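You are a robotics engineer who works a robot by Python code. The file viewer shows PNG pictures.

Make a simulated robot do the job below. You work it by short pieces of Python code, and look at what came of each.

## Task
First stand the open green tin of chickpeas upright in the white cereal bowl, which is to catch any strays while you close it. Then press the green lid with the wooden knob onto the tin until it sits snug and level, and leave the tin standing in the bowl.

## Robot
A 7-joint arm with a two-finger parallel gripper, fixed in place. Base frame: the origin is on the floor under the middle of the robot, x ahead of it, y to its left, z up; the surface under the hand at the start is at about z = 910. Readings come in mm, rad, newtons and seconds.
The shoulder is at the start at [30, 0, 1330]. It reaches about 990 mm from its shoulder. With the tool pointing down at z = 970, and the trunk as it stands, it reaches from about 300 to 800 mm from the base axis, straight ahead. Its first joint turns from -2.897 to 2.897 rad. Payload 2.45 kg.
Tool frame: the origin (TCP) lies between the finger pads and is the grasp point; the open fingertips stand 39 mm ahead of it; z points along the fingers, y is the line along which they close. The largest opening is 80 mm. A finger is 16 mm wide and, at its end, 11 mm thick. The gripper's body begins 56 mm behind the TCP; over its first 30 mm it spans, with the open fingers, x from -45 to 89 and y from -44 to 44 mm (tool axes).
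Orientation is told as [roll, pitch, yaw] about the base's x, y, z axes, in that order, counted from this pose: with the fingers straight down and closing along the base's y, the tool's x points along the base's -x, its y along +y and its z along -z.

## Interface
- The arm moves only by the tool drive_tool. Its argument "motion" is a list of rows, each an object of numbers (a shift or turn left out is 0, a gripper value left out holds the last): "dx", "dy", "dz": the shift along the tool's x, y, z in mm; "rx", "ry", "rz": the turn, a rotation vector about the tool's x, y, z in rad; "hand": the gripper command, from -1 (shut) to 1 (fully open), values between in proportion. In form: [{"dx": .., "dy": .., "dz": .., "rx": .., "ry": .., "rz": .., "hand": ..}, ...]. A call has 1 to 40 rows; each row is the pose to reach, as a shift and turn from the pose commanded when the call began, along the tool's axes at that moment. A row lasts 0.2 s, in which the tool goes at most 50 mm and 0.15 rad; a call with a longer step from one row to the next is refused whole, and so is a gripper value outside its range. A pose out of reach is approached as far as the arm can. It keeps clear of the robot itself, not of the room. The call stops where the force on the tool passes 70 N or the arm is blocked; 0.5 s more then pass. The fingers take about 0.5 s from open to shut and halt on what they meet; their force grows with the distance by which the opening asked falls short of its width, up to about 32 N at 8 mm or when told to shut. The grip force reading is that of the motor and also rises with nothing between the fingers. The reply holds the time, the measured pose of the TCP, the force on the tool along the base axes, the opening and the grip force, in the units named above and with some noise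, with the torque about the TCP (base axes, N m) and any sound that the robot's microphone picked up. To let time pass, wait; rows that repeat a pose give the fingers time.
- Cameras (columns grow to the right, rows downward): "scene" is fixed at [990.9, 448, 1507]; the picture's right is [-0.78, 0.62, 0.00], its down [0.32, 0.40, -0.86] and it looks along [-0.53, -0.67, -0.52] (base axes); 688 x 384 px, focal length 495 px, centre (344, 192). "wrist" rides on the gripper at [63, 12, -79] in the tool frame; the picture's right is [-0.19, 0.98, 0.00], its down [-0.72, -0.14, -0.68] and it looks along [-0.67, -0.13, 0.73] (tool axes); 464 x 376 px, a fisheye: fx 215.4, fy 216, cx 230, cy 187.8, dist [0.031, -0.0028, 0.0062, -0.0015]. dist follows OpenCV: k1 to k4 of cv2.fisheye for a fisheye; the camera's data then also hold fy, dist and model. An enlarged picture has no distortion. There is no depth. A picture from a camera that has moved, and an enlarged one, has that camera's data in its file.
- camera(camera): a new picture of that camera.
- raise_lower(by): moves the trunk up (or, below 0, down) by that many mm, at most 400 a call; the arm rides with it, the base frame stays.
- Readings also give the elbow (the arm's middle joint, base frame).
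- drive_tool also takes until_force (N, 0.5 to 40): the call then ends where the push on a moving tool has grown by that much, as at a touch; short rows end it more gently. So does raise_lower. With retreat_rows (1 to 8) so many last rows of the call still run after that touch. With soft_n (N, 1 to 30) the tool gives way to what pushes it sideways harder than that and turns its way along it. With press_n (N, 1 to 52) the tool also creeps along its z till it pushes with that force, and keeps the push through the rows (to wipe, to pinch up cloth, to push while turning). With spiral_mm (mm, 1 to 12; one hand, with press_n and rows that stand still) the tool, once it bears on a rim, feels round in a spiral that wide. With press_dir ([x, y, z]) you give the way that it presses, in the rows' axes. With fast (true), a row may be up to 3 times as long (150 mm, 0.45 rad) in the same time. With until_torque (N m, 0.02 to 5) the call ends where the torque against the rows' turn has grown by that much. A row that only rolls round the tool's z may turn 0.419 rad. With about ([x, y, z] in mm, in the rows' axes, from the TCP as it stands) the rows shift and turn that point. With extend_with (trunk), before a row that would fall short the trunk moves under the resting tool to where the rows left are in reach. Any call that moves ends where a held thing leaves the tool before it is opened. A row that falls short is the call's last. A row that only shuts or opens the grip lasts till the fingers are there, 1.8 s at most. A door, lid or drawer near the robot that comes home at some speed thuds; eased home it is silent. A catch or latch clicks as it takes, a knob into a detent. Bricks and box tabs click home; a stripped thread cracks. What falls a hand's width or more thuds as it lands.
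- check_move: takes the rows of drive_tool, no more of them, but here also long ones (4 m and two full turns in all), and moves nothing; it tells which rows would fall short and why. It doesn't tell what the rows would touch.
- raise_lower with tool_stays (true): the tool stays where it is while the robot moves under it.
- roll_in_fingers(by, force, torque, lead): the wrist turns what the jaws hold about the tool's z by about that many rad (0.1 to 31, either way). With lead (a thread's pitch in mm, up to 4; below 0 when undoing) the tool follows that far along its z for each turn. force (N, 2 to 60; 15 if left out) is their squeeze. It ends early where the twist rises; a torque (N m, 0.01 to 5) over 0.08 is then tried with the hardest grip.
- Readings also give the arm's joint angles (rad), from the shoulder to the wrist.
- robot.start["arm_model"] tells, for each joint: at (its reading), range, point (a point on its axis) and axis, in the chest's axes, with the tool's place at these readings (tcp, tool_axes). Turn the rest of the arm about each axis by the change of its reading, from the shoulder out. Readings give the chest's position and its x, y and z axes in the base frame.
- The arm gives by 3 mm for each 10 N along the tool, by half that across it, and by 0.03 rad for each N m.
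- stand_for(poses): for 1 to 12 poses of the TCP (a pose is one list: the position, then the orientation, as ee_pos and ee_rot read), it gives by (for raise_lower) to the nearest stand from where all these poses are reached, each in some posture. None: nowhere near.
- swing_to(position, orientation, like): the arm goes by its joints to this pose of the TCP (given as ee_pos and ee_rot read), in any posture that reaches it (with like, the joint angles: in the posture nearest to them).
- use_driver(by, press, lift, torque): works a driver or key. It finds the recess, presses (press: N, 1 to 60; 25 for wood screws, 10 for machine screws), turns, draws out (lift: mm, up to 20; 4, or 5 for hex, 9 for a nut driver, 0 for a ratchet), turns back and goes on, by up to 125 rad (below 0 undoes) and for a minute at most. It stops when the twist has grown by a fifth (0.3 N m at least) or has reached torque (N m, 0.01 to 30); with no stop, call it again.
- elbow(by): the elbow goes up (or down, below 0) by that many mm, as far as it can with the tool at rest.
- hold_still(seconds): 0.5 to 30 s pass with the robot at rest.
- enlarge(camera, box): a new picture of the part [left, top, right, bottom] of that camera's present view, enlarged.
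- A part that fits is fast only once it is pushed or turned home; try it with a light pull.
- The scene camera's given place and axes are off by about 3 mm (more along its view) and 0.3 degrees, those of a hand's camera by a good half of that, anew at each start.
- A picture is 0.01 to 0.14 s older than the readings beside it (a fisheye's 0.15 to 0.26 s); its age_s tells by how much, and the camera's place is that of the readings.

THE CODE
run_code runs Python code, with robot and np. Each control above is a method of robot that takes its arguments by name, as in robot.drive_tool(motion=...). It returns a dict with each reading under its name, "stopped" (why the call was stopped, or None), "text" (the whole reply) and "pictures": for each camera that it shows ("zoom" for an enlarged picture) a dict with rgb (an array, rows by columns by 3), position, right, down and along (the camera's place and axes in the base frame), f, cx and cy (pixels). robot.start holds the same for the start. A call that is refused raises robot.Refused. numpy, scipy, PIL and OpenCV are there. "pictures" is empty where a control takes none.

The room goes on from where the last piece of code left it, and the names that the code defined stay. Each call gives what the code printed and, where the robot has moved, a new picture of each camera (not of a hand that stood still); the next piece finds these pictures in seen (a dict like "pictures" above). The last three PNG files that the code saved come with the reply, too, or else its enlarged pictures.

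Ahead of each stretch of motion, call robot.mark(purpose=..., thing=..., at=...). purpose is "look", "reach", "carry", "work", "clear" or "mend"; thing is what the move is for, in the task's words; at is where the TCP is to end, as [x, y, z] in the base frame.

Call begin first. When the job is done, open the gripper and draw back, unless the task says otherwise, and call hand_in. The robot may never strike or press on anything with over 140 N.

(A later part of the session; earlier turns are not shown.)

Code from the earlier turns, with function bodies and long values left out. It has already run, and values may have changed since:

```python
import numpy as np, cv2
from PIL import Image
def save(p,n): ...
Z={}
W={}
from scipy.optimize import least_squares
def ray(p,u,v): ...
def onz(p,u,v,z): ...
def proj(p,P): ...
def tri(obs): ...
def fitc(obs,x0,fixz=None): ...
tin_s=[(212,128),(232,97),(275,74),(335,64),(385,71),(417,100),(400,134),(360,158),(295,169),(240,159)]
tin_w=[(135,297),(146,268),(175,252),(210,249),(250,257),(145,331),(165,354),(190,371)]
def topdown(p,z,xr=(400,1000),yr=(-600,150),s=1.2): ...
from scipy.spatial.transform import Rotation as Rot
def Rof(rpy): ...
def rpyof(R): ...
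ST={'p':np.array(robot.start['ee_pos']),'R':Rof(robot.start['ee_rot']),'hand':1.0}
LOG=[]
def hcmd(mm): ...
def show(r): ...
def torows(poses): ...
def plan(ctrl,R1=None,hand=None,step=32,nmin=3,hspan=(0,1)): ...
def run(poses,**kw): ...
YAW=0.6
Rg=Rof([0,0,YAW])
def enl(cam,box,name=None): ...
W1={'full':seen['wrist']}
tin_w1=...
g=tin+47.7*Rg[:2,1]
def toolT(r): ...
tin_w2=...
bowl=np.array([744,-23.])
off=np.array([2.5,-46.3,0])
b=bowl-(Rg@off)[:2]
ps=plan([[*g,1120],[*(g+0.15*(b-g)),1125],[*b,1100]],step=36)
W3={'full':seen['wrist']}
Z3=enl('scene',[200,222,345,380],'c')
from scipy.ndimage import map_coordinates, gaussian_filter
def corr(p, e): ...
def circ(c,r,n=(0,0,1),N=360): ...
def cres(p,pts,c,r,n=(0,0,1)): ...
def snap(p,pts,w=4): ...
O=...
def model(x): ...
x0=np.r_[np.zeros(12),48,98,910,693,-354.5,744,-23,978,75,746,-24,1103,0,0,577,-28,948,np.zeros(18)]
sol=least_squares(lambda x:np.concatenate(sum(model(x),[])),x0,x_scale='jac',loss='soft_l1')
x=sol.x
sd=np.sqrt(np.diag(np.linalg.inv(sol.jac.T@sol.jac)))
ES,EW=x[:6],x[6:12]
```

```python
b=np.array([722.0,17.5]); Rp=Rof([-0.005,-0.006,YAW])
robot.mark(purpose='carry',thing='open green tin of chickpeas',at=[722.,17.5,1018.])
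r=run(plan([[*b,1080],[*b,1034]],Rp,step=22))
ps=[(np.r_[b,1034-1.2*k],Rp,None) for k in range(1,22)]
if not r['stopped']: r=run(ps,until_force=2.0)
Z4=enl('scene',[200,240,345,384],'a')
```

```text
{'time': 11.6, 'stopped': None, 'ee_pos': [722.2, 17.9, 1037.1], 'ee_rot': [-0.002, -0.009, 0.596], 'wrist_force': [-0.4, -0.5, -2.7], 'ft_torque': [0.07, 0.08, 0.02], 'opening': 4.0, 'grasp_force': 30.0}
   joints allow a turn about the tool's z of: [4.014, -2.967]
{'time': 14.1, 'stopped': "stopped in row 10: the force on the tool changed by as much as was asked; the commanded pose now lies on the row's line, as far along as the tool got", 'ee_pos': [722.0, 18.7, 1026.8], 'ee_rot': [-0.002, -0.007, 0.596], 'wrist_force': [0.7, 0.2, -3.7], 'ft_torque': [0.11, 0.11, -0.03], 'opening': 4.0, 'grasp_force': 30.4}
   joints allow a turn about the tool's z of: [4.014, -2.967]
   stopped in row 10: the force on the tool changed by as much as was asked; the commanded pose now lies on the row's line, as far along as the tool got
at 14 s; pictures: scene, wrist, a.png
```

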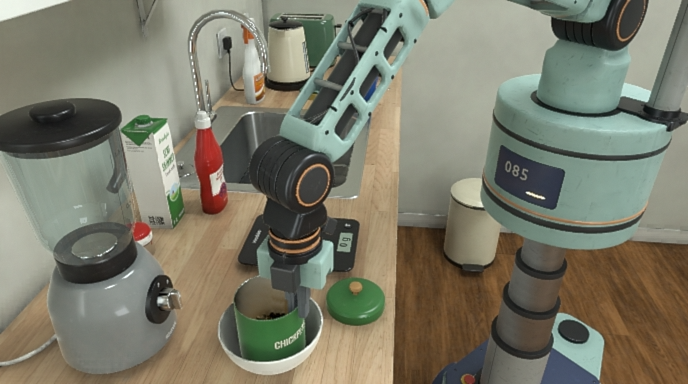

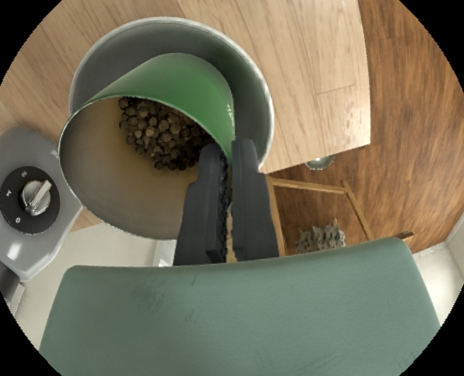

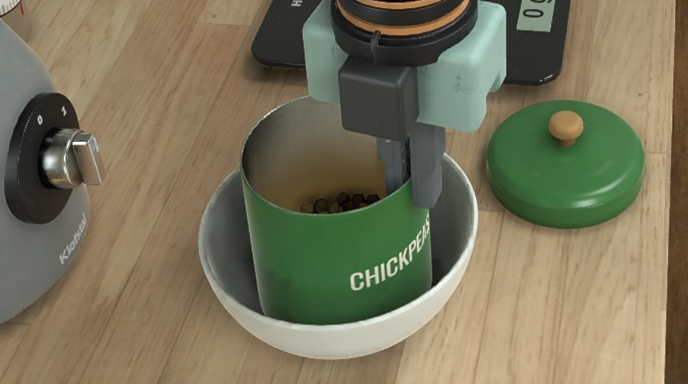

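```python
ST['R']=Rp; ST['p']=np.r_[b,1026.]
ps=[(np.r_[b,1026-1.0*k],Rp,None) for k in range(1,17)]
r=run(ps,until_force=4.5)
Z5=enl('scene',[200,240,345,384],'a')
```

```text
{'time': 15.4, 'stopped': "stopped in row 4: the force on the tool changed by as much as was asked; the commanded pose now lies on the row's line, as far along as the tool got", 'ee_pos': [722.7, 16.5, 1025.4], 'ee_rot': [-0.006, -0.005, 0.595], 'wrist_force': [-1.1, -0.8, -2.4], 'ft_torque': [0.07, 0.08, -0.05], 'opening': 4.0, 'grasp_force': 30.1}
   joints allow a turn about the tool's z of: [4.014, -2.967]
   stopped in row 4: the force on the tool changed by as much as was asked; the commanded pose now lies on the row's line, as far along as the tool got
at 15 s; pictures: scene, wrist, a.png
```

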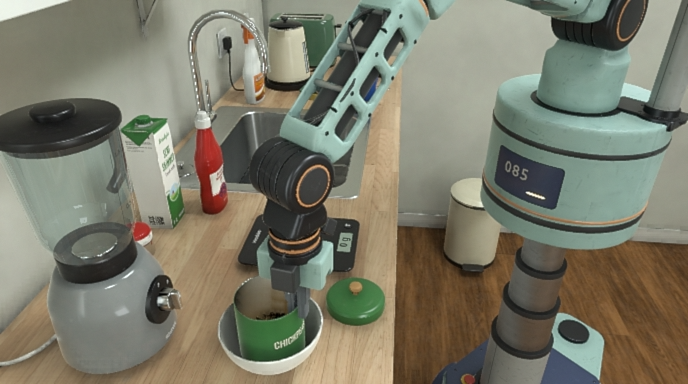

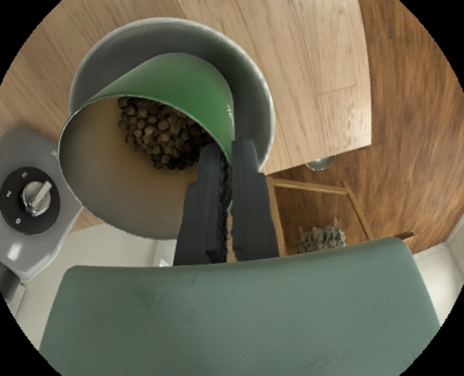

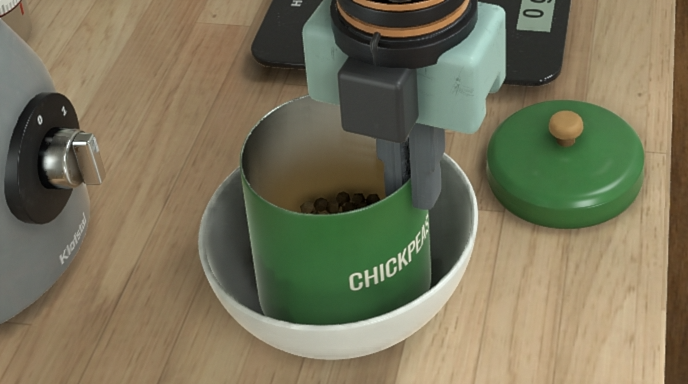

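```python
robot.mark(purpose='clear',thing='open green tin of chickpeas',at=[722.5,17.,1024.5])
P=ST['p']+[0,0,-1.0]
r=run([(P,ST['R'],None),(P,ST['R'],hcmd(38))])
Z6=enl('scene',[200,240,345,384],'a'); W6=enl('wrist',[50,10,285,250],'b')
```

```text
{'time': 16.3, 'stopped': None, 'ee_pos': [721.9, 18.3, 1026.2], 'ee_rot': [-0.005, -0.005, 0.603], 'wrist_force': [-0.3, -0.8, 0.6], 'ft_torque': [-0.01, -0.03, 0.03], 'opening': 37.9, 'grasp_force': 0.0}
   joints allow a turn about the tool's z of: [4.014, -2.967]
at 16 s; pictures: scene, wrist, a.png, b.png
```

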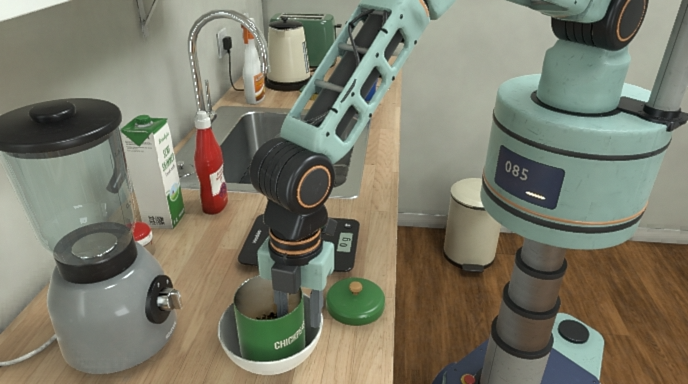

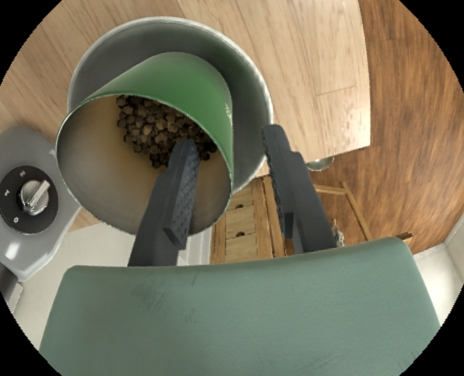

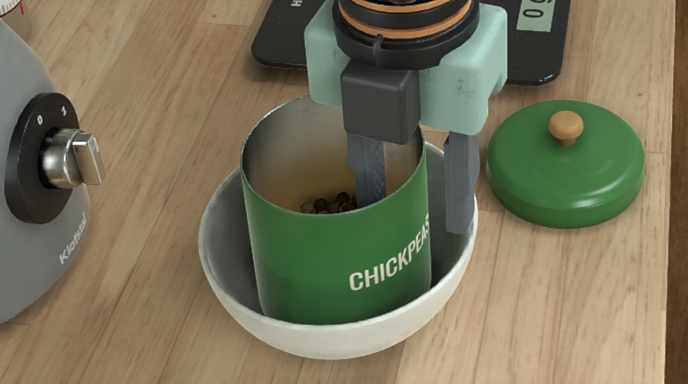

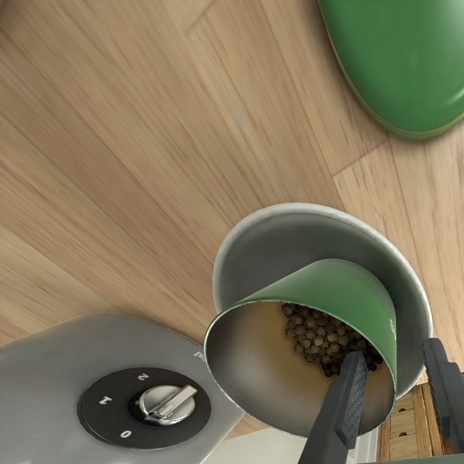

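```python
r6=LOG[-1]; W6={'full':seen['wrist']}; W6['tin']=enl('wrist',[50,45,250,245],'a')
P6,R6=toolT(r6)
wf=corr(W6['full'],EW); sz=corr(Z6,ES)
for z in (25,30,35,39):
    pts=np.array([[8,19,z],[8,30,z],[-8,30,z],[-8,19,z],[8,-19,z]])@R6.T+P6
    print(z,proj(wf,pts).round(0).tolist(),proj(sz,pts).round(0).tolist())
zl=corr(Z['lid'],ES); im=cv2.resize(zl['rgb'],None,fx=2,fy=2,interpolation=cv2.INTER_CUBIC)
def draw(im,p,P,s,col=(255,0,0)):
    for u,v in proj(p,P): cv2.circle(im,(int(round((u+.5)*s-.5)),int(round((v+.5)*s-.5))),1,col,-1)
lid=np.array([578.85,-29.6])
for z,rr,col in [(913.2,50,(255,0,0)),(928,50,(255,255,0)),(938,5.5,(0,0,255)),(950.6,10.7,(255,0,255))]: draw(im,zl,circ([*lid,z],rr,N=90 if rr>20 else 24),2,col)
Image.fromarray(im).save('b.png')
Image.fromarray(cv2.resize(W6['full']['rgb'][100:280,120:360],None,fx=4,fy=4,interpolation=cv2.INTER_CUBIC)).save('c.png')
```

```text
25 [[263.0, 128.0], [284.0, 125.0], [285.0, 150.0], [266.0, 153.0], [193.0, 140.0]] [[455.0, 212.0], [475.0, 217.0], [464.0, 239.0], [444.0, 234.0], [388.0, 196.0]]
30 [[262.0, 123.0], [282.0, 121.0], [283.0, 145.0], [265.0, 148.0], [194.0, 135.0]] [[455.0, 219.0], [475.0, 224.0], [465.0, 246.0], [445.0, 241.0], [388.0, 203.0]]
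35 [[261.0, 120.0], [280.0, 117.0], [282.0, 141.0], [264.0, 143.0], [195.0, 131.0]] [[455.0, 226.0], [475.0, 231.0], [465.0, 253.0], [445.0, 248.0], [388.0, 210.0]]
39 [[260.0, 117.0], [279.0, 114.0], [281.0, 138.0], [263.0, 140.0], [196.0, 128.0]] [[455.0, 231.0], [475.0, 236.0], [465.0, 258.0], [445.0, 253.0], [389.0, 216.0]]
at 16 s; pictures: a.png, b.png, c.png
```

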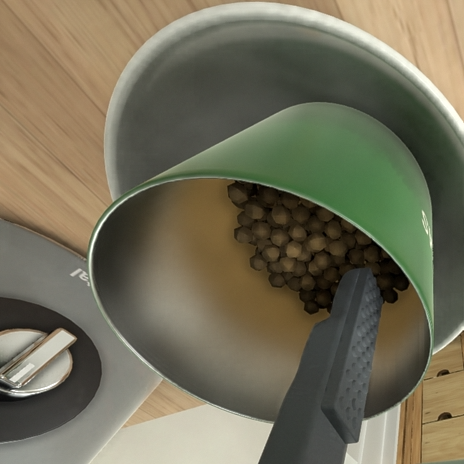

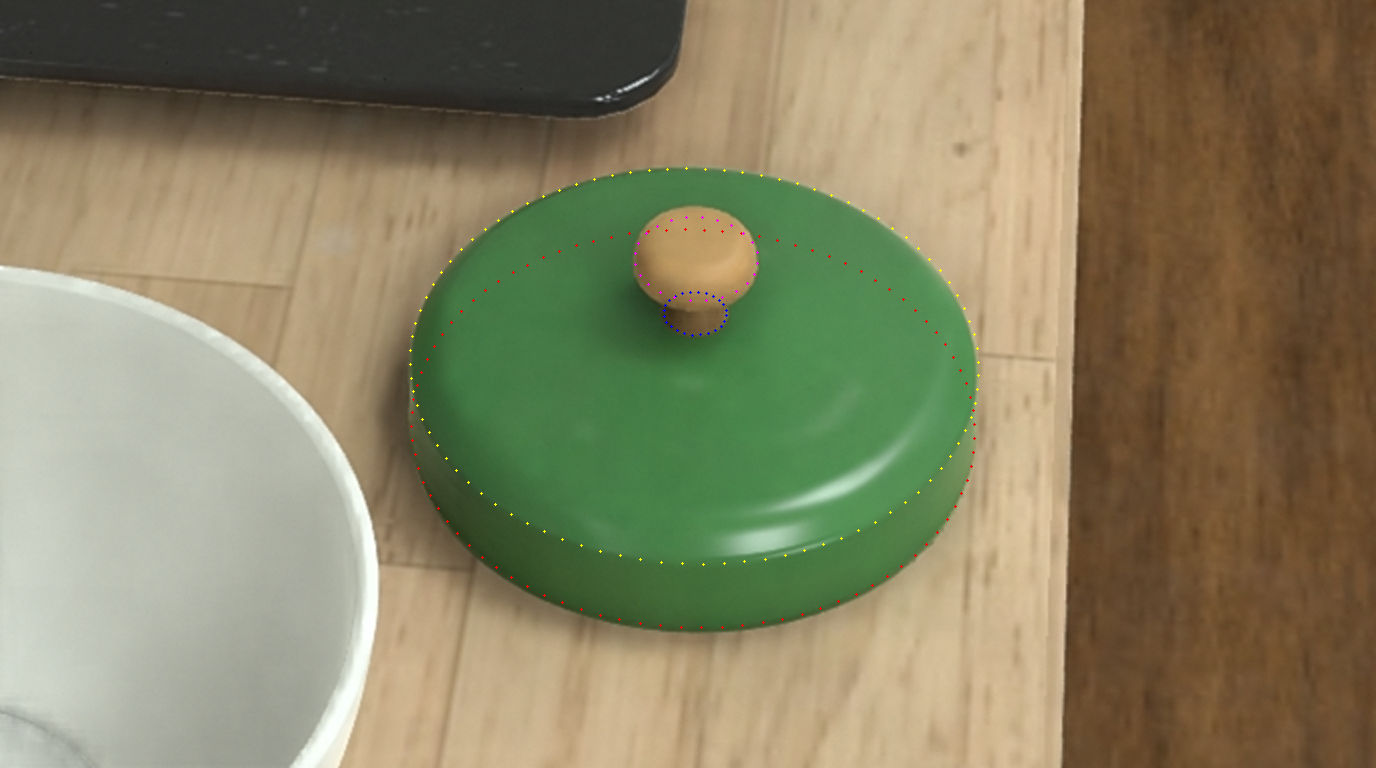

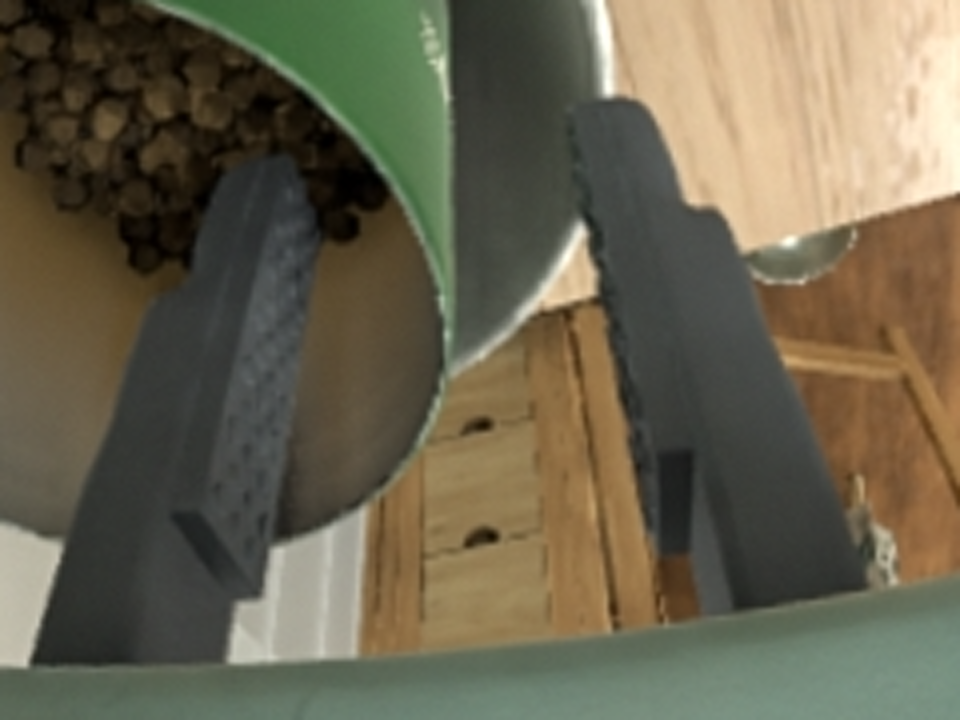

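```python
p0=ST['p']
ps=plan([[p0[0],p0[1],1110],[p0[0]-25,p0[1]-8,1115],[*lid,1100],[*lid,1000]],Rg,step=34)
print([p[0].round().tolist() for p in ps]); print(robot.check_move(motion=torows(ps))['text'])
assert all(P[2]>1066 or np.linalg.norm(P[:2]-p0[:2])<10 or np.linalg.norm(P[:2]-p0[:2])>90 for P,_,_ in ps)
robot.mark(purpose='reach',thing='green lid with the wooden knob',at=[578.9,-29.6,965.])
r=run(ps); r7=r
W7={'full':r['pictures'].get('wrist')}; W7['lid']=enl('wrist',[150,45,300,185],'a')
Z7=enl('scene',[205,262,335,380],'b'); Z7l=enl('scene',[300,230,410,335],'c')
```

```text
[[723.0, 16.0, 1029.0], [722.0, 16.0, 1043.0], [719.0, 15.0, 1064.0], [707.0, 11.0, 1087.0], [680.0, 3.0, 1097.0], [650.0, -7.0, 1093.0], [623.0, -16.0, 1080.0], [601.0, -23.0, 1061.0], [587.0, -27.0, 1039.0], [581.0, -29.0, 1019.0], [579.0, -30.0, 1005.0], [579.0, -30.0, 1000.0]]
every row is in reach
{'time': 19.4, 'stopped': None, 'ee_pos': [582.1, -29.6, 1001.4], 'ee_rot': [0.004, -0.003, 0.603], 'wrist_force': [0.3, 1.2, 0.7], 'ft_torque': [0.01, -0.02, 0.0], 'opening': 37.9, 'grasp_force': 0.0}
   joints allow a turn about the tool's z of: [4.538, -3.142]
at 19 s; pictures: scene, wrist, a.png, b.png, c.png
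```

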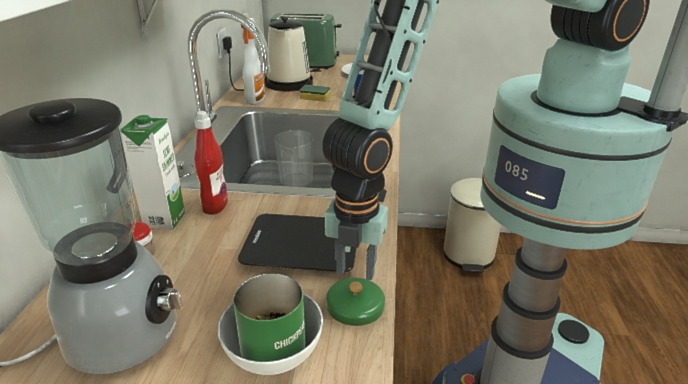

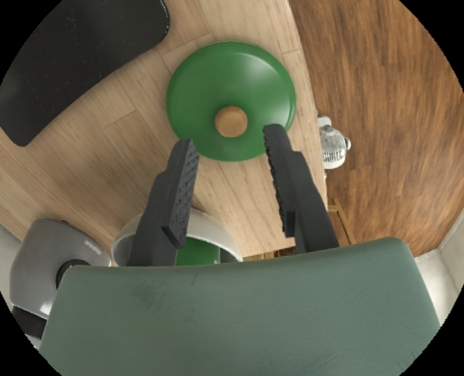

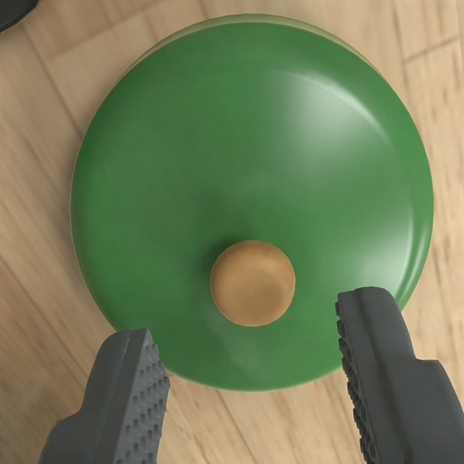

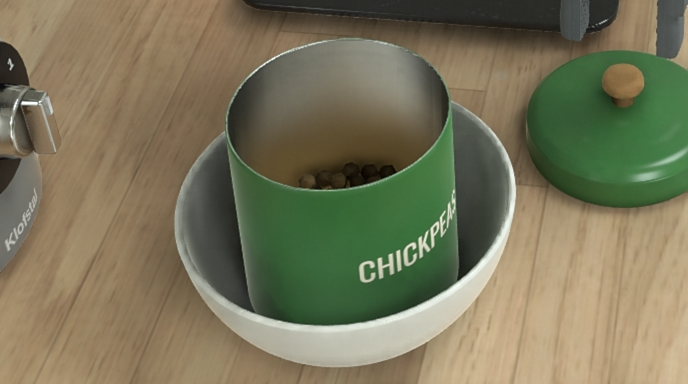

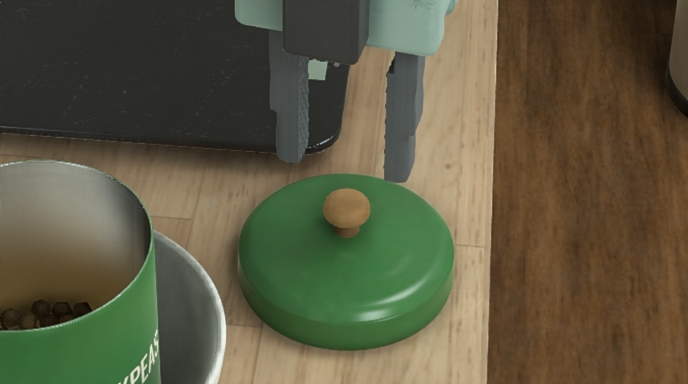

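```python
O['rim6w']=np.array([(88,262),(95,228),(120,197),(160,179),(205,175),(260,182),(315,201),(365,230),(405,268),(428,312),(432,352),(418,388),(385,411),(265,421),(215,404),(165,377),(120,334),(96,295)],float)
O['base6w']=snap(W6['tin'],[(295,105),(320,102),(350,107),(380,122),(405,146),(422,175)])
O['rim7s']=np.array([(226,124),(236,89),(265,61),(305,44),(350,38),(395,45),(432,66),(451,100),(440,140),(410,168),(365,187),(320,192),(275,185),(240,160)],float)
O['lid7top']=snap(W7['lid'],[(72,185),(71,225),(80,270),(100,311),(180,377),(215,388),(255,391),(295,385),(330,372),(415,285),(430,240),(433,195)])
O['lid7base']=snap(W7['lid'],[(150,48),(185,27),(220,16),(255,13),(295,19),(335,37)],2.5)
O['lidsbase']=snap(Z['lid'],[(215,250),(235,275),(290,306),(355,315),(420,301),(470,265)])
O['lidstop']=snap(Z['lid'],[(208,165),(222,138),(250,110),(440,110),(470,140),(485,170)])
n0=len(x0)
def model2(x):
    R,pri=model(x[:n0]); y=x[n0:]; es,ew=x[:6],x[6:12]; rt,h,zc=x[12:15]; kn=x[26:29]
    t6=y[:3]; n6=np.r_[y[3:5],1]; n6=n6/np.linalg.norm(n6); rl,hl=y[5:7]; pe=y[7:].reshape(-1,6)
    s=lambda p:corr(p,es); w=lambda p,i:corr(corr(p,ew),pe[i])
    R=R+[cres(w(W6['tin'],0),O['rim6w'],t6,rt,n6),cres(w(W6['tin'],0),O['base6w'],t6-h*n6,rt,n6),cres(s(Z7),O['rim7s'],t6,rt,n6),
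         (proj(w(W7['lid'],1),kn)[0]-[252.5,283])/1.5,
         cres(w(W7['lid'],1),O['lid7top'],[*kn[:2],zc+hl],rl),cres(w(W7['lid'],1),O['lid7base'],[*kn[:2],zc],rl),
         cres(s(Z['lid']),O['lidsbase'],[*kn[:2],zc],rl),cres(s(Z['lid']),O['lidstop'],[*kn[:2],zc+hl],rl)]
    return R,pri+[(pe/np.r_[[0.4]*3,[0.0015]*3]).ravel()]
x2=np.r_[sol.x,745,-22,1029,0,0,50,15,np.zeros(12)]
sol2=least_squares(lambda x:np.concatenate(sum(model2(x),[])),x2,x_scale='jac',loss='soft_l1'); x=sol2.x
sd=np.sqrt(np.diag(np.linalg.inv(sol2.jac.T@sol2.jac)))
for n,a,c in [('es',0,6),('ew',6,12),('r,h,zc',12,15),('bowl',17,21),('knob',26,29),('t6',n0,n0+3),('n6',n0+3,n0+5),('rl,hl',n0+5,n0+7)]: print(n,x[a:c],'+-',sd[a:c])
print([round(float(np.sqrt((e**2).mean())),1) for e in model2(x)[0]])
ES,EW=x[:6],x[6:12]
P7,R7=toolT(r7); print('knob in tool',R7.T@(x[26:29]-P7))
im=cv2.resize(Z7l['rgb'],None,fx=2,fy=2,interpolation=cv2.INTER_CUBIC); im2=cv2.resize(W7['lid']['rgb'],None,fx=2,fy=2,interpolation=cv2.INTER_CUBIC)
pts=np.array([[sx*8,sy*yy,z] for sx in(-1,1) for sy in(-1,1) for yy in(19,30) for z in np.arange(0,28.1,2)])@R7.T+P7
draw(im,corr(Z7l,ES),pts,2); draw(im2,corr(W7['lid'],EW),pts,2); Image.fromarray(im).save('a.png'); Image.fromarray(im2).save('b.png')
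```

```text
es [ 2.1947 -2.1653 -0.3824  0.0054  0.0022 -0.0068] +- [1.8904 2.3917 2.12   0.0023 0.0019 0.0022]
ew [-0.3798  0.4694  1.6413 -0.0023  0.0019 -0.0003] +- [1.2088 1.5619 1.9485 0.0018 0.0019 0.0018]
r,h,zc [ 47.7319  98.0695 911.6558] +- [0.1732 0.3807 2.2315]
bowl [744.7909 -22.0363 978.7573  74.9287] +- [1.353  1.1437 2.2044 0.285 ]
knob [578.6864 -28.9972 950.0888] +- [1.3093 1.156  2.2558]
t6 [ 744.5979  -22.7842 1028.6758] +- [1.3329 1.2247 2.1426]
n6 [0.0024 0.0007] +- [0.0029 0.004 ]
rl,hl [49.8214 15.67  ] +- [0.286  0.7907]
[1.3, 0.4, 0.4, 0.6, 0.8, 0.8, 0.7, 0.5, 0.3, 0.5, 0.8, 0.5, 0.2, 0.4, 0.3, 0.3, 0.7, 0.9, 0.3, 0.9, 0.1, 0.6, 0.4, 0.3, 0.2]
knob in tool [ 2.6237  2.2272 51.3129]
at 19 s; pictures: a.png, b.png
```

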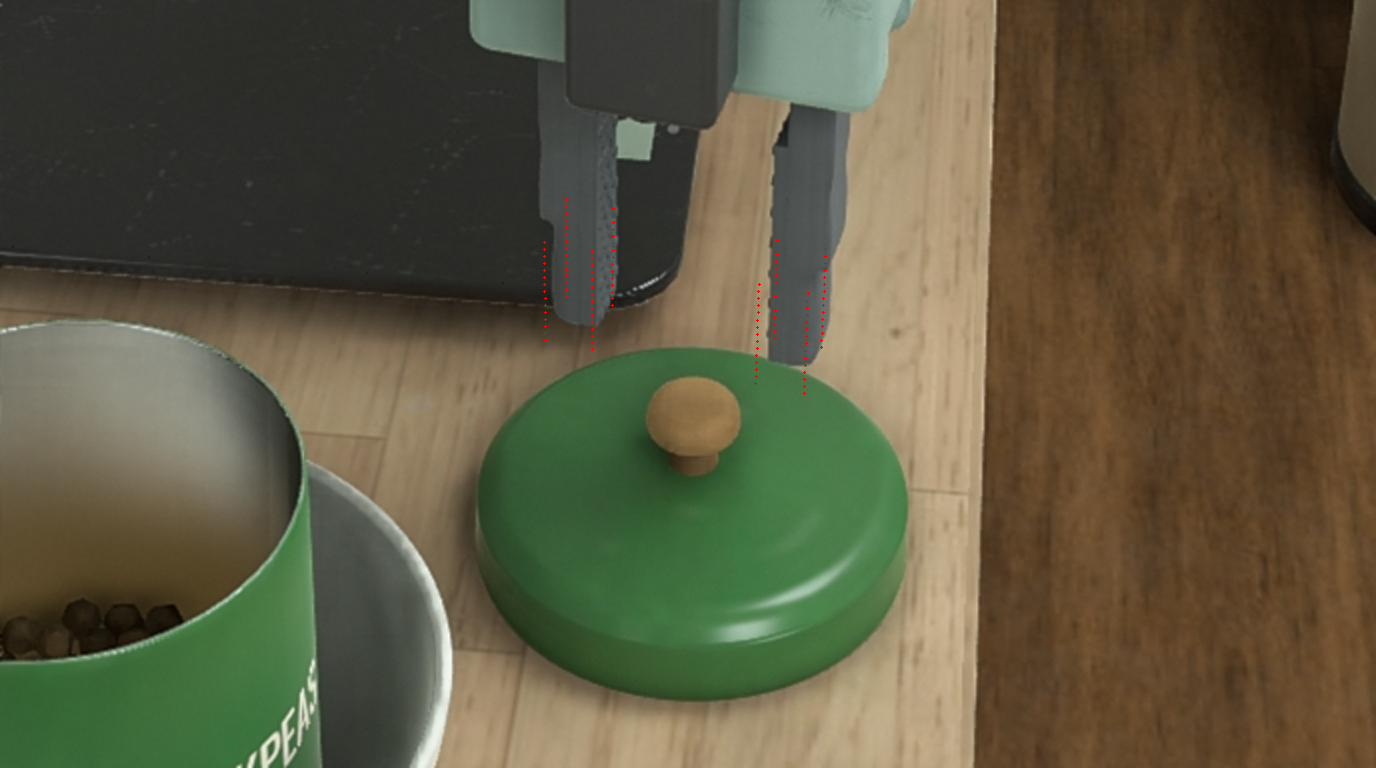

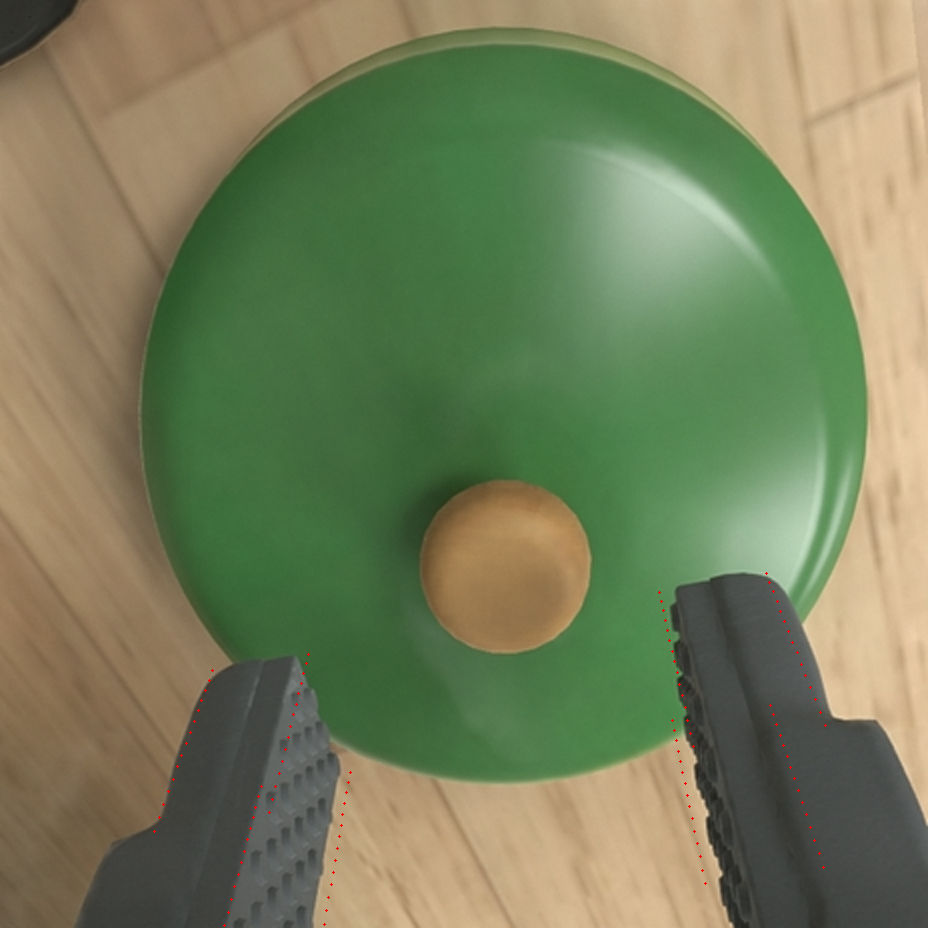

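```python
ST['p']=P7.copy(); lid=x[26:28].copy(); T6=x[n0:n0+3].copy()
robot.mark(purpose='reach',thing='green lid with the wooden knob',at=[float(lid[0]),float(lid[1]),963.5])
ps=plan([[*lid,990],[*lid,963.5]],hand=hcmd(32),step=16)
ps+=[(ps[-1][0],Rg,-1.0)]
r=run(ps); r8=r
W8={'full':r['pictures'].get('wrist')}; W8['lid']=enl('wrist',[135,50,325,215],'a'); Z8=enl('scene',[300,245,410,335],'b')
```

```text
{'time': 21.2, 'stopped': None, 'ee_pos': [575.3, -28.9, 962.6], 'ee_rot': [0.004, -0.002, 0.603], 'wrist_force': [0.0, 0.5, 0.2], 'ft_torque': [-0.02, -0.04, 0.04], 'opening': 21.2, 'grasp_force': 32.1}
   joints allow a turn about the tool's z of: [4.538, -3.142]
at 21 s; pictures: scene, wrist, a.png, b.png
```

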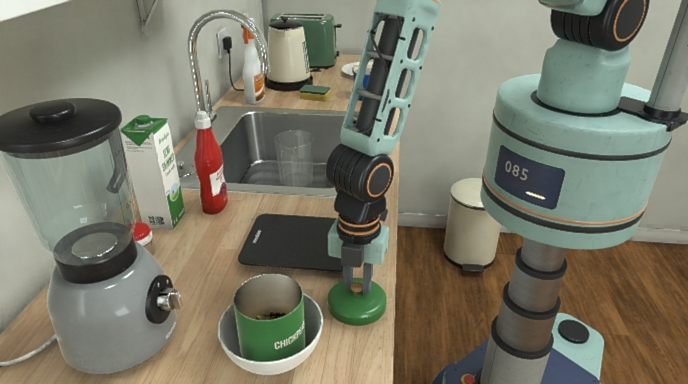

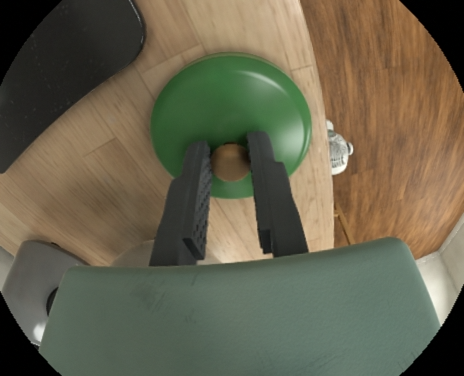

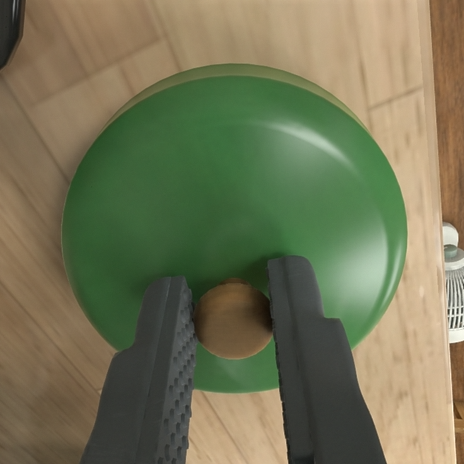

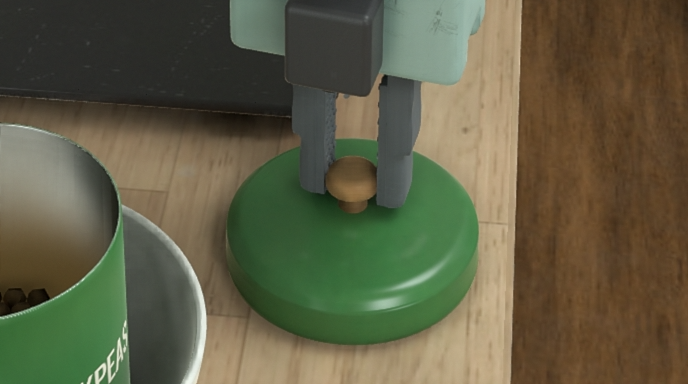

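```python
RL,HL,HK=x[n0+5],x[n0+6],x[28]-x[14]
def fitlid(pw,top,base,knob,ps_=None,sbase=None,stop=None,c0=None,sknob=None):
    w=corr(pw,EW)
    def res(y):
        n=np.r_[y[3:5],1]; n/=np.linalg.norm(n); c=y[:3]
        R=[cres(w,top,c+HL*n,RL,n),cres(w,base,c,RL,n),(proj(w,c+HK*n)[0]-knob)/1.5]
        if ps_ is not None:
            s=corr(ps_,ES); R+=[cres(s,sbase,c,RL,n),cres(s,stop,c+HL*n,RL,n)]
            if sknob is not None: R+=[(proj(s,c+HK*n)[0]-sknob)/1.5]
        return np.concatenate(R)
    s=least_squares(res,np.r_[c0,0,0],x_scale='jac',loss='soft_l1'); return s.x,np.round(s.fun,1)
top8=[(63,215),(64,260),(78,300),(103,336),(205,390),(235,393),(268,390),(365,337),(392,298),(406,255),(405,210)]
base8=[(150,87),(190,69),(235,63),(280,69),(320,86)]
y,e=fitlid(W8['lid'],snap(W8['lid'],top8),snap(W8['lid'],base8,3),[233.5,320.5],Z8,snap(Z8,[(235,280),(260,315),(300,337),(355,344),(410,333),(455,305)]),snap(Z8,[(229,212),(243,182),(270,158),(435,163),(462,187),(476,215)]),[577,-28,912],[352,179])
P8,R8=toolT(r8); print(y,e); OFF=R8.T@(y[:3]-P8); print('lid base in tool',OFF,'n in tool',R8.T@np.r_[y[3:5],1])
```

```text
[577.3363 -27.2798 911.9859  -0.0015  -0.0033] [ 1.2  1.2 -0.1 -0.3 -0.5 -0.6 -0.7  0.8  0.2  0.6  1.4 -0.7 -0.1  0.4  0.2 -0.2  1.1  0.4  0.5 -0.1 -0.2 -0.2 -0.3 -0.3  0.6  0.1 -0.3 -1.2 -1.2
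 -0.8  0.3  0.1]
lid base in tool [-2.4948 -0.0228 50.6195] n in tool [ 0.0011  0.0021 -1.    ]
at 21 s; pictures: none, as the robot has not moved
```

```python
ST['p']=np.array([575.4,-29.0,962.3]); tg=T6-Rg@OFF; print(tg)
ps=plan([[575.4,-29,1120],[610,-28,1150],[*tg[:2],1135],[*tg[:2],1090]],step=36)
print([p[0].round().tolist() for p in ps]); print(robot.check_move(motion=torows(ps))['text'])
assert all(P[0]<608 or (P[0]<635 and P[2]>1050) or P[2]>1100 or P[0]>735 for P,_,_ in ps)
robot.mark(purpose='carry',thing='green lid with the wooden knob',at=[float(v) for v in tg])
r=run(ps); r9=r
rr=robot.enlarge(camera='wrist',box=[135,35,325,215]); W9=rr['pictures']['zoom']; save(W9,'a.png'); show(rr)
Z9=enl('scene',[210,235,330,360],'b')
```

```text
[ 742.526   -24.174  1079.2953]
[[575.0, -29.0, 967.0], [576.0, -29.0, 982.0], [577.0, -29.0, 1004.0], [579.0, -29.0, 1031.0], [586.0, -29.0, 1062.0], [600.0, -28.0, 1093.0], [626.0, -28.0, 1117.0], [658.0, -27.0, 1127.0], [690.0, -26.0, 1126.0], [716.0, -25.0, 1119.0], [734.0, -24.0, 1107.0], [742.0, -24.0, 1095.0], [743.0, -24.0, 1090.0]]
every row is in reach
{'time': 24.2, 'stopped': None, 'ee_pos': [741.9, -20.8, 1090.0], 'ee_rot': [0.004, -0.002, 0.603], 'wrist_force': [-0.6, 0.1, -0.1], 'ft_torque': [0.0, -0.01, 0.0], 'opening': 21.2, 'grasp_force': 32.1}
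   joints allow a turn about the tool's z of: [4.014, -2.793]
{'time': None, 'stopped': None, 'ee_pos': None, 'ee_rot': None, 'wrist_force': None, 'ft_torque': None, 'opening': None, 'grasp_force': None}
   1.91 times; it has an f, cx and cy of its own
at 24 s; pictures: scene, wrist, a.png, b.png
```

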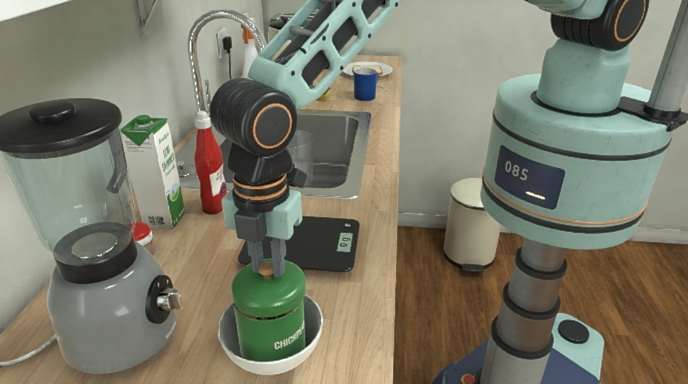

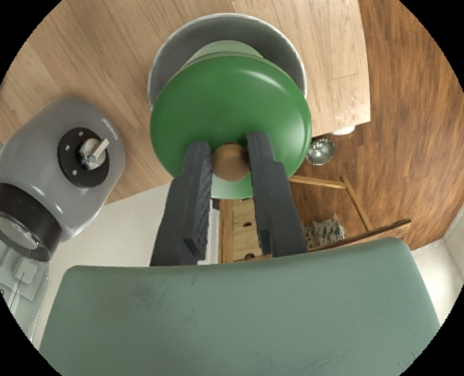

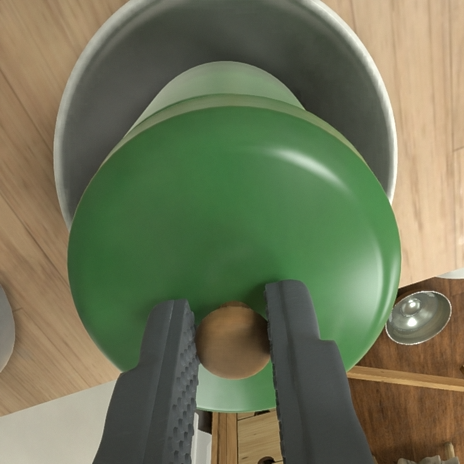

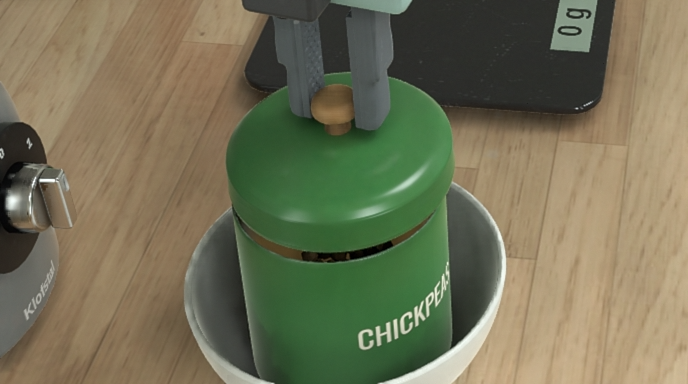

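```python
top9=[(68,250),(70,290),(85,330),(110,361),(205,410),(235,412),(265,409),(358,361),(385,325),(399,283),(400,240)]
base9=[(160,111),(190,98),(230,93),(270,98),(300,108)]
sb9=snap(Z9,[(243,222),(270,242),(300,251),(335,252),(375,246),(410,231),(438,206)],3); st9=snap(Z9,[(227,155),(238,125),(262,101),(410,86),(437,107),(452,135)])
y,e=fitlid(W9,snap(W9,top9),snap(W9,base9,3),[234,341],Z9,sb9,st9,[744,-20,1040],[335,105])
P9,R9=toolT(r9); print(y,e); print('lid base in tool',R9.T@(y[:3]-P9),'vs tin',y[:3]-T6)
s=corr(Z9,ES); w=corr(W9,EW)
print('scene only lid',fitc([(s,sb9)],[744,-20,50],fixz=y[2])[0], 'tin rim resid',cres(s,[(250,237),(280,256),(320,263),(360,259),(400,243),(430,219)],T6,x[12]))
bw9=snap(w,[(58,195),(54,150),(62,95),(85,48),(115,12),(340,19),(372,58),(392,110),(397,160)])
print('bowl from wrist',fitc([(w,bw9)],[744,-20,75],fixz=x[19]),x[17:21])
im=cv2.resize(Z9['rgb'],None,fx=2,fy=2,interpolation=cv2.INTER_CUBIC); draw(im,s,circ(T6,x[12],N=90),2); draw(im,s,circ([*T6[:2],y[2]],RL,N=90),2,(255,255,0)); Image.fromarray(im).save('a.png')
im=cv2.resize(W9['rgb'],None,fx=2,fy=2,interpolation=cv2.INTER_CUBIC); draw(im,w,circ(T6-[0,0,98],x[12],N=90),2); draw(im,w,circ(x[17:20],x[20],N=120),2); draw(im,w,circ([*T6[:2],y[2]],RL,N=90),2,(255,255,0)); Image.fromarray(im).save('b.png')
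```

```text
[ 744.0822  -18.4919 1041.0676    0.0109   -0.0052] [ 0.4  0.2 -0.3  0.3 -1.2 -0.7 -1.7 -0.1 -0.9 -1.   2.2 -2.2 -2.  -0.   0.9 -1.3  0.3  2.1 -1.5 -0.6 -3.7  0.2  0.  -3.7 -2.3 -0.6  0.3 -2.3 -1.2
 -0.3  0.9  0.6  0. ]
lid base in tool [-3.0084  0.4677 48.9408] vs tin [-0.5157  4.2923 12.3917]
scene only lid [743.8 -18.9  51.2] tin rim resid [1.4139 0.8371 1.3707 1.5157 1.891  0.6552]
bowl from wrist (array([744. , -22.5,  72.7]), array([ 0.5,  0.1, -0.2, -0.4, -0.3,  0.5,  0.8, -0.4, -0.5])) [744.7909 -22.0363 978.7573  74.9287]
at 24 s; pictures: a.png, b.png
```

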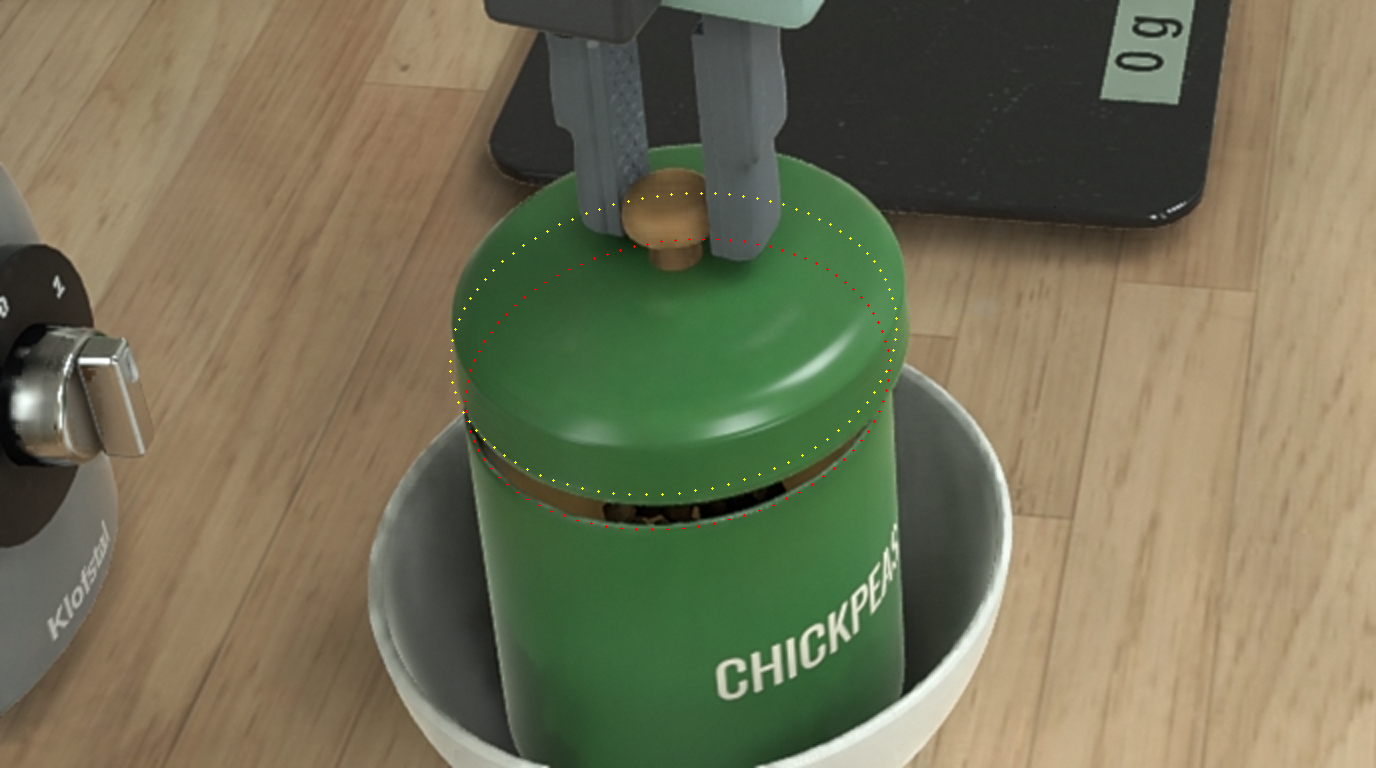

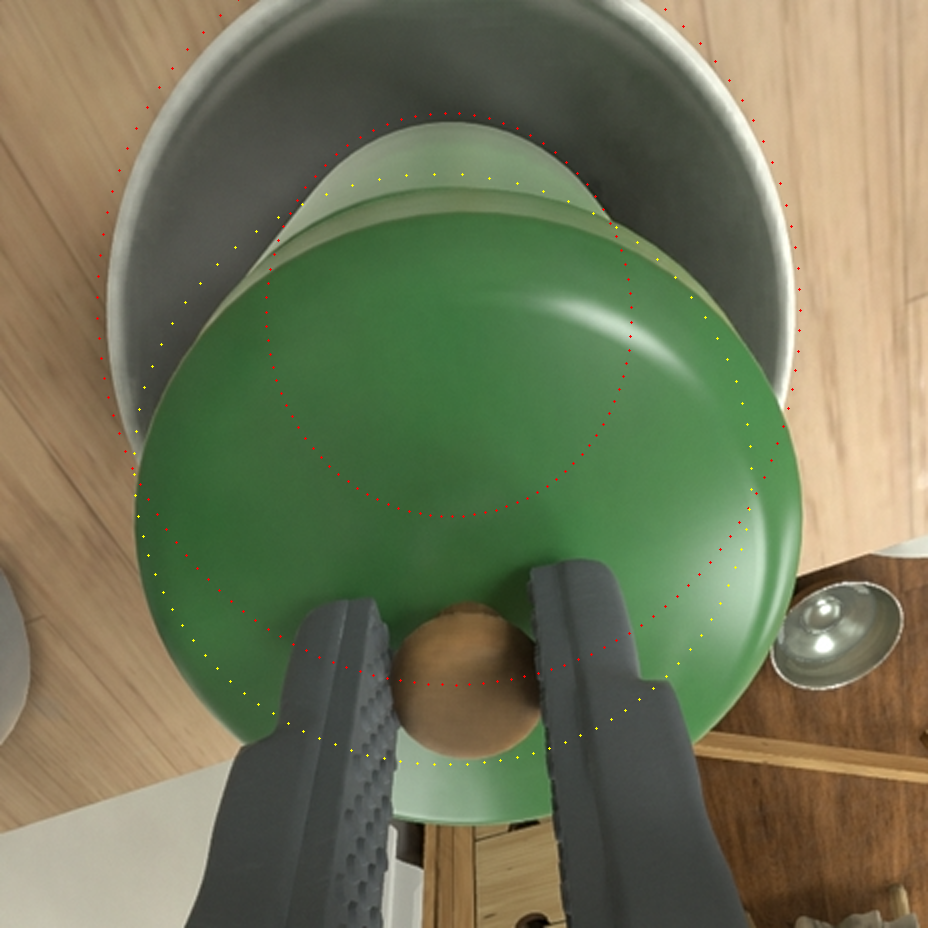

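```python
robot.mark(purpose='carry',thing='green lid with the wooden knob',at=[742.3,-24.5,1082.])
p0=ST['p'].copy()
r=run(plan([p0+[0.2,-3.3,-7.5]],step=10)); r10=r
W10=enl('wrist',[135,35,325,215]); Z10=enl('scene',[210,235,330,360])
P10,R10=toolT(r10); c=P10+R10@OFF; print(c,c-T6)
s=corr(Z10,ES); w=corr(W10,EW)
im=cv2.resize(Z10['rgb'],None,fx=2,fy=2,interpolation=cv2.INTER_CUBIC); draw(im,s,circ([*T6[:2],c[2]+1],RL,N=90),2,(255,255,0)); Image.fromarray(im).save('a.png')
im=cv2.resize(W10['rgb'],None,fx=2,fy=2,interpolation=cv2.INTER_CUBIC); draw(im,w,circ(T6-[0,0,98],x[12],N=90),2); draw(im,w,circ(x[17:20],x[20],N=120),2); draw(im,w,circ([*T6[:2],c[2]],RL,N=90),2,(255,255,0)); Image.fromarray(im).save('b.png')
```

```text
{'time': 25.2, 'stopped': None, 'ee_pos': [742.5, -25.1, 1082.3], 'ee_rot': [0.006, -0.002, 0.603], 'wrist_force': [0.0, 0.1, 0.3], 'ft_torque': [-0.01, 0.0, 0.02], 'opening': 21.2, 'grasp_force': 31.5}
   joints allow a turn about the tool's z of: [4.014, -2.793]
[ 744.4789  -23.3964 1031.6864] [-0.119  -0.6122  3.0106]
at 25 s; pictures: scene, wrist, a.png, b.png
```

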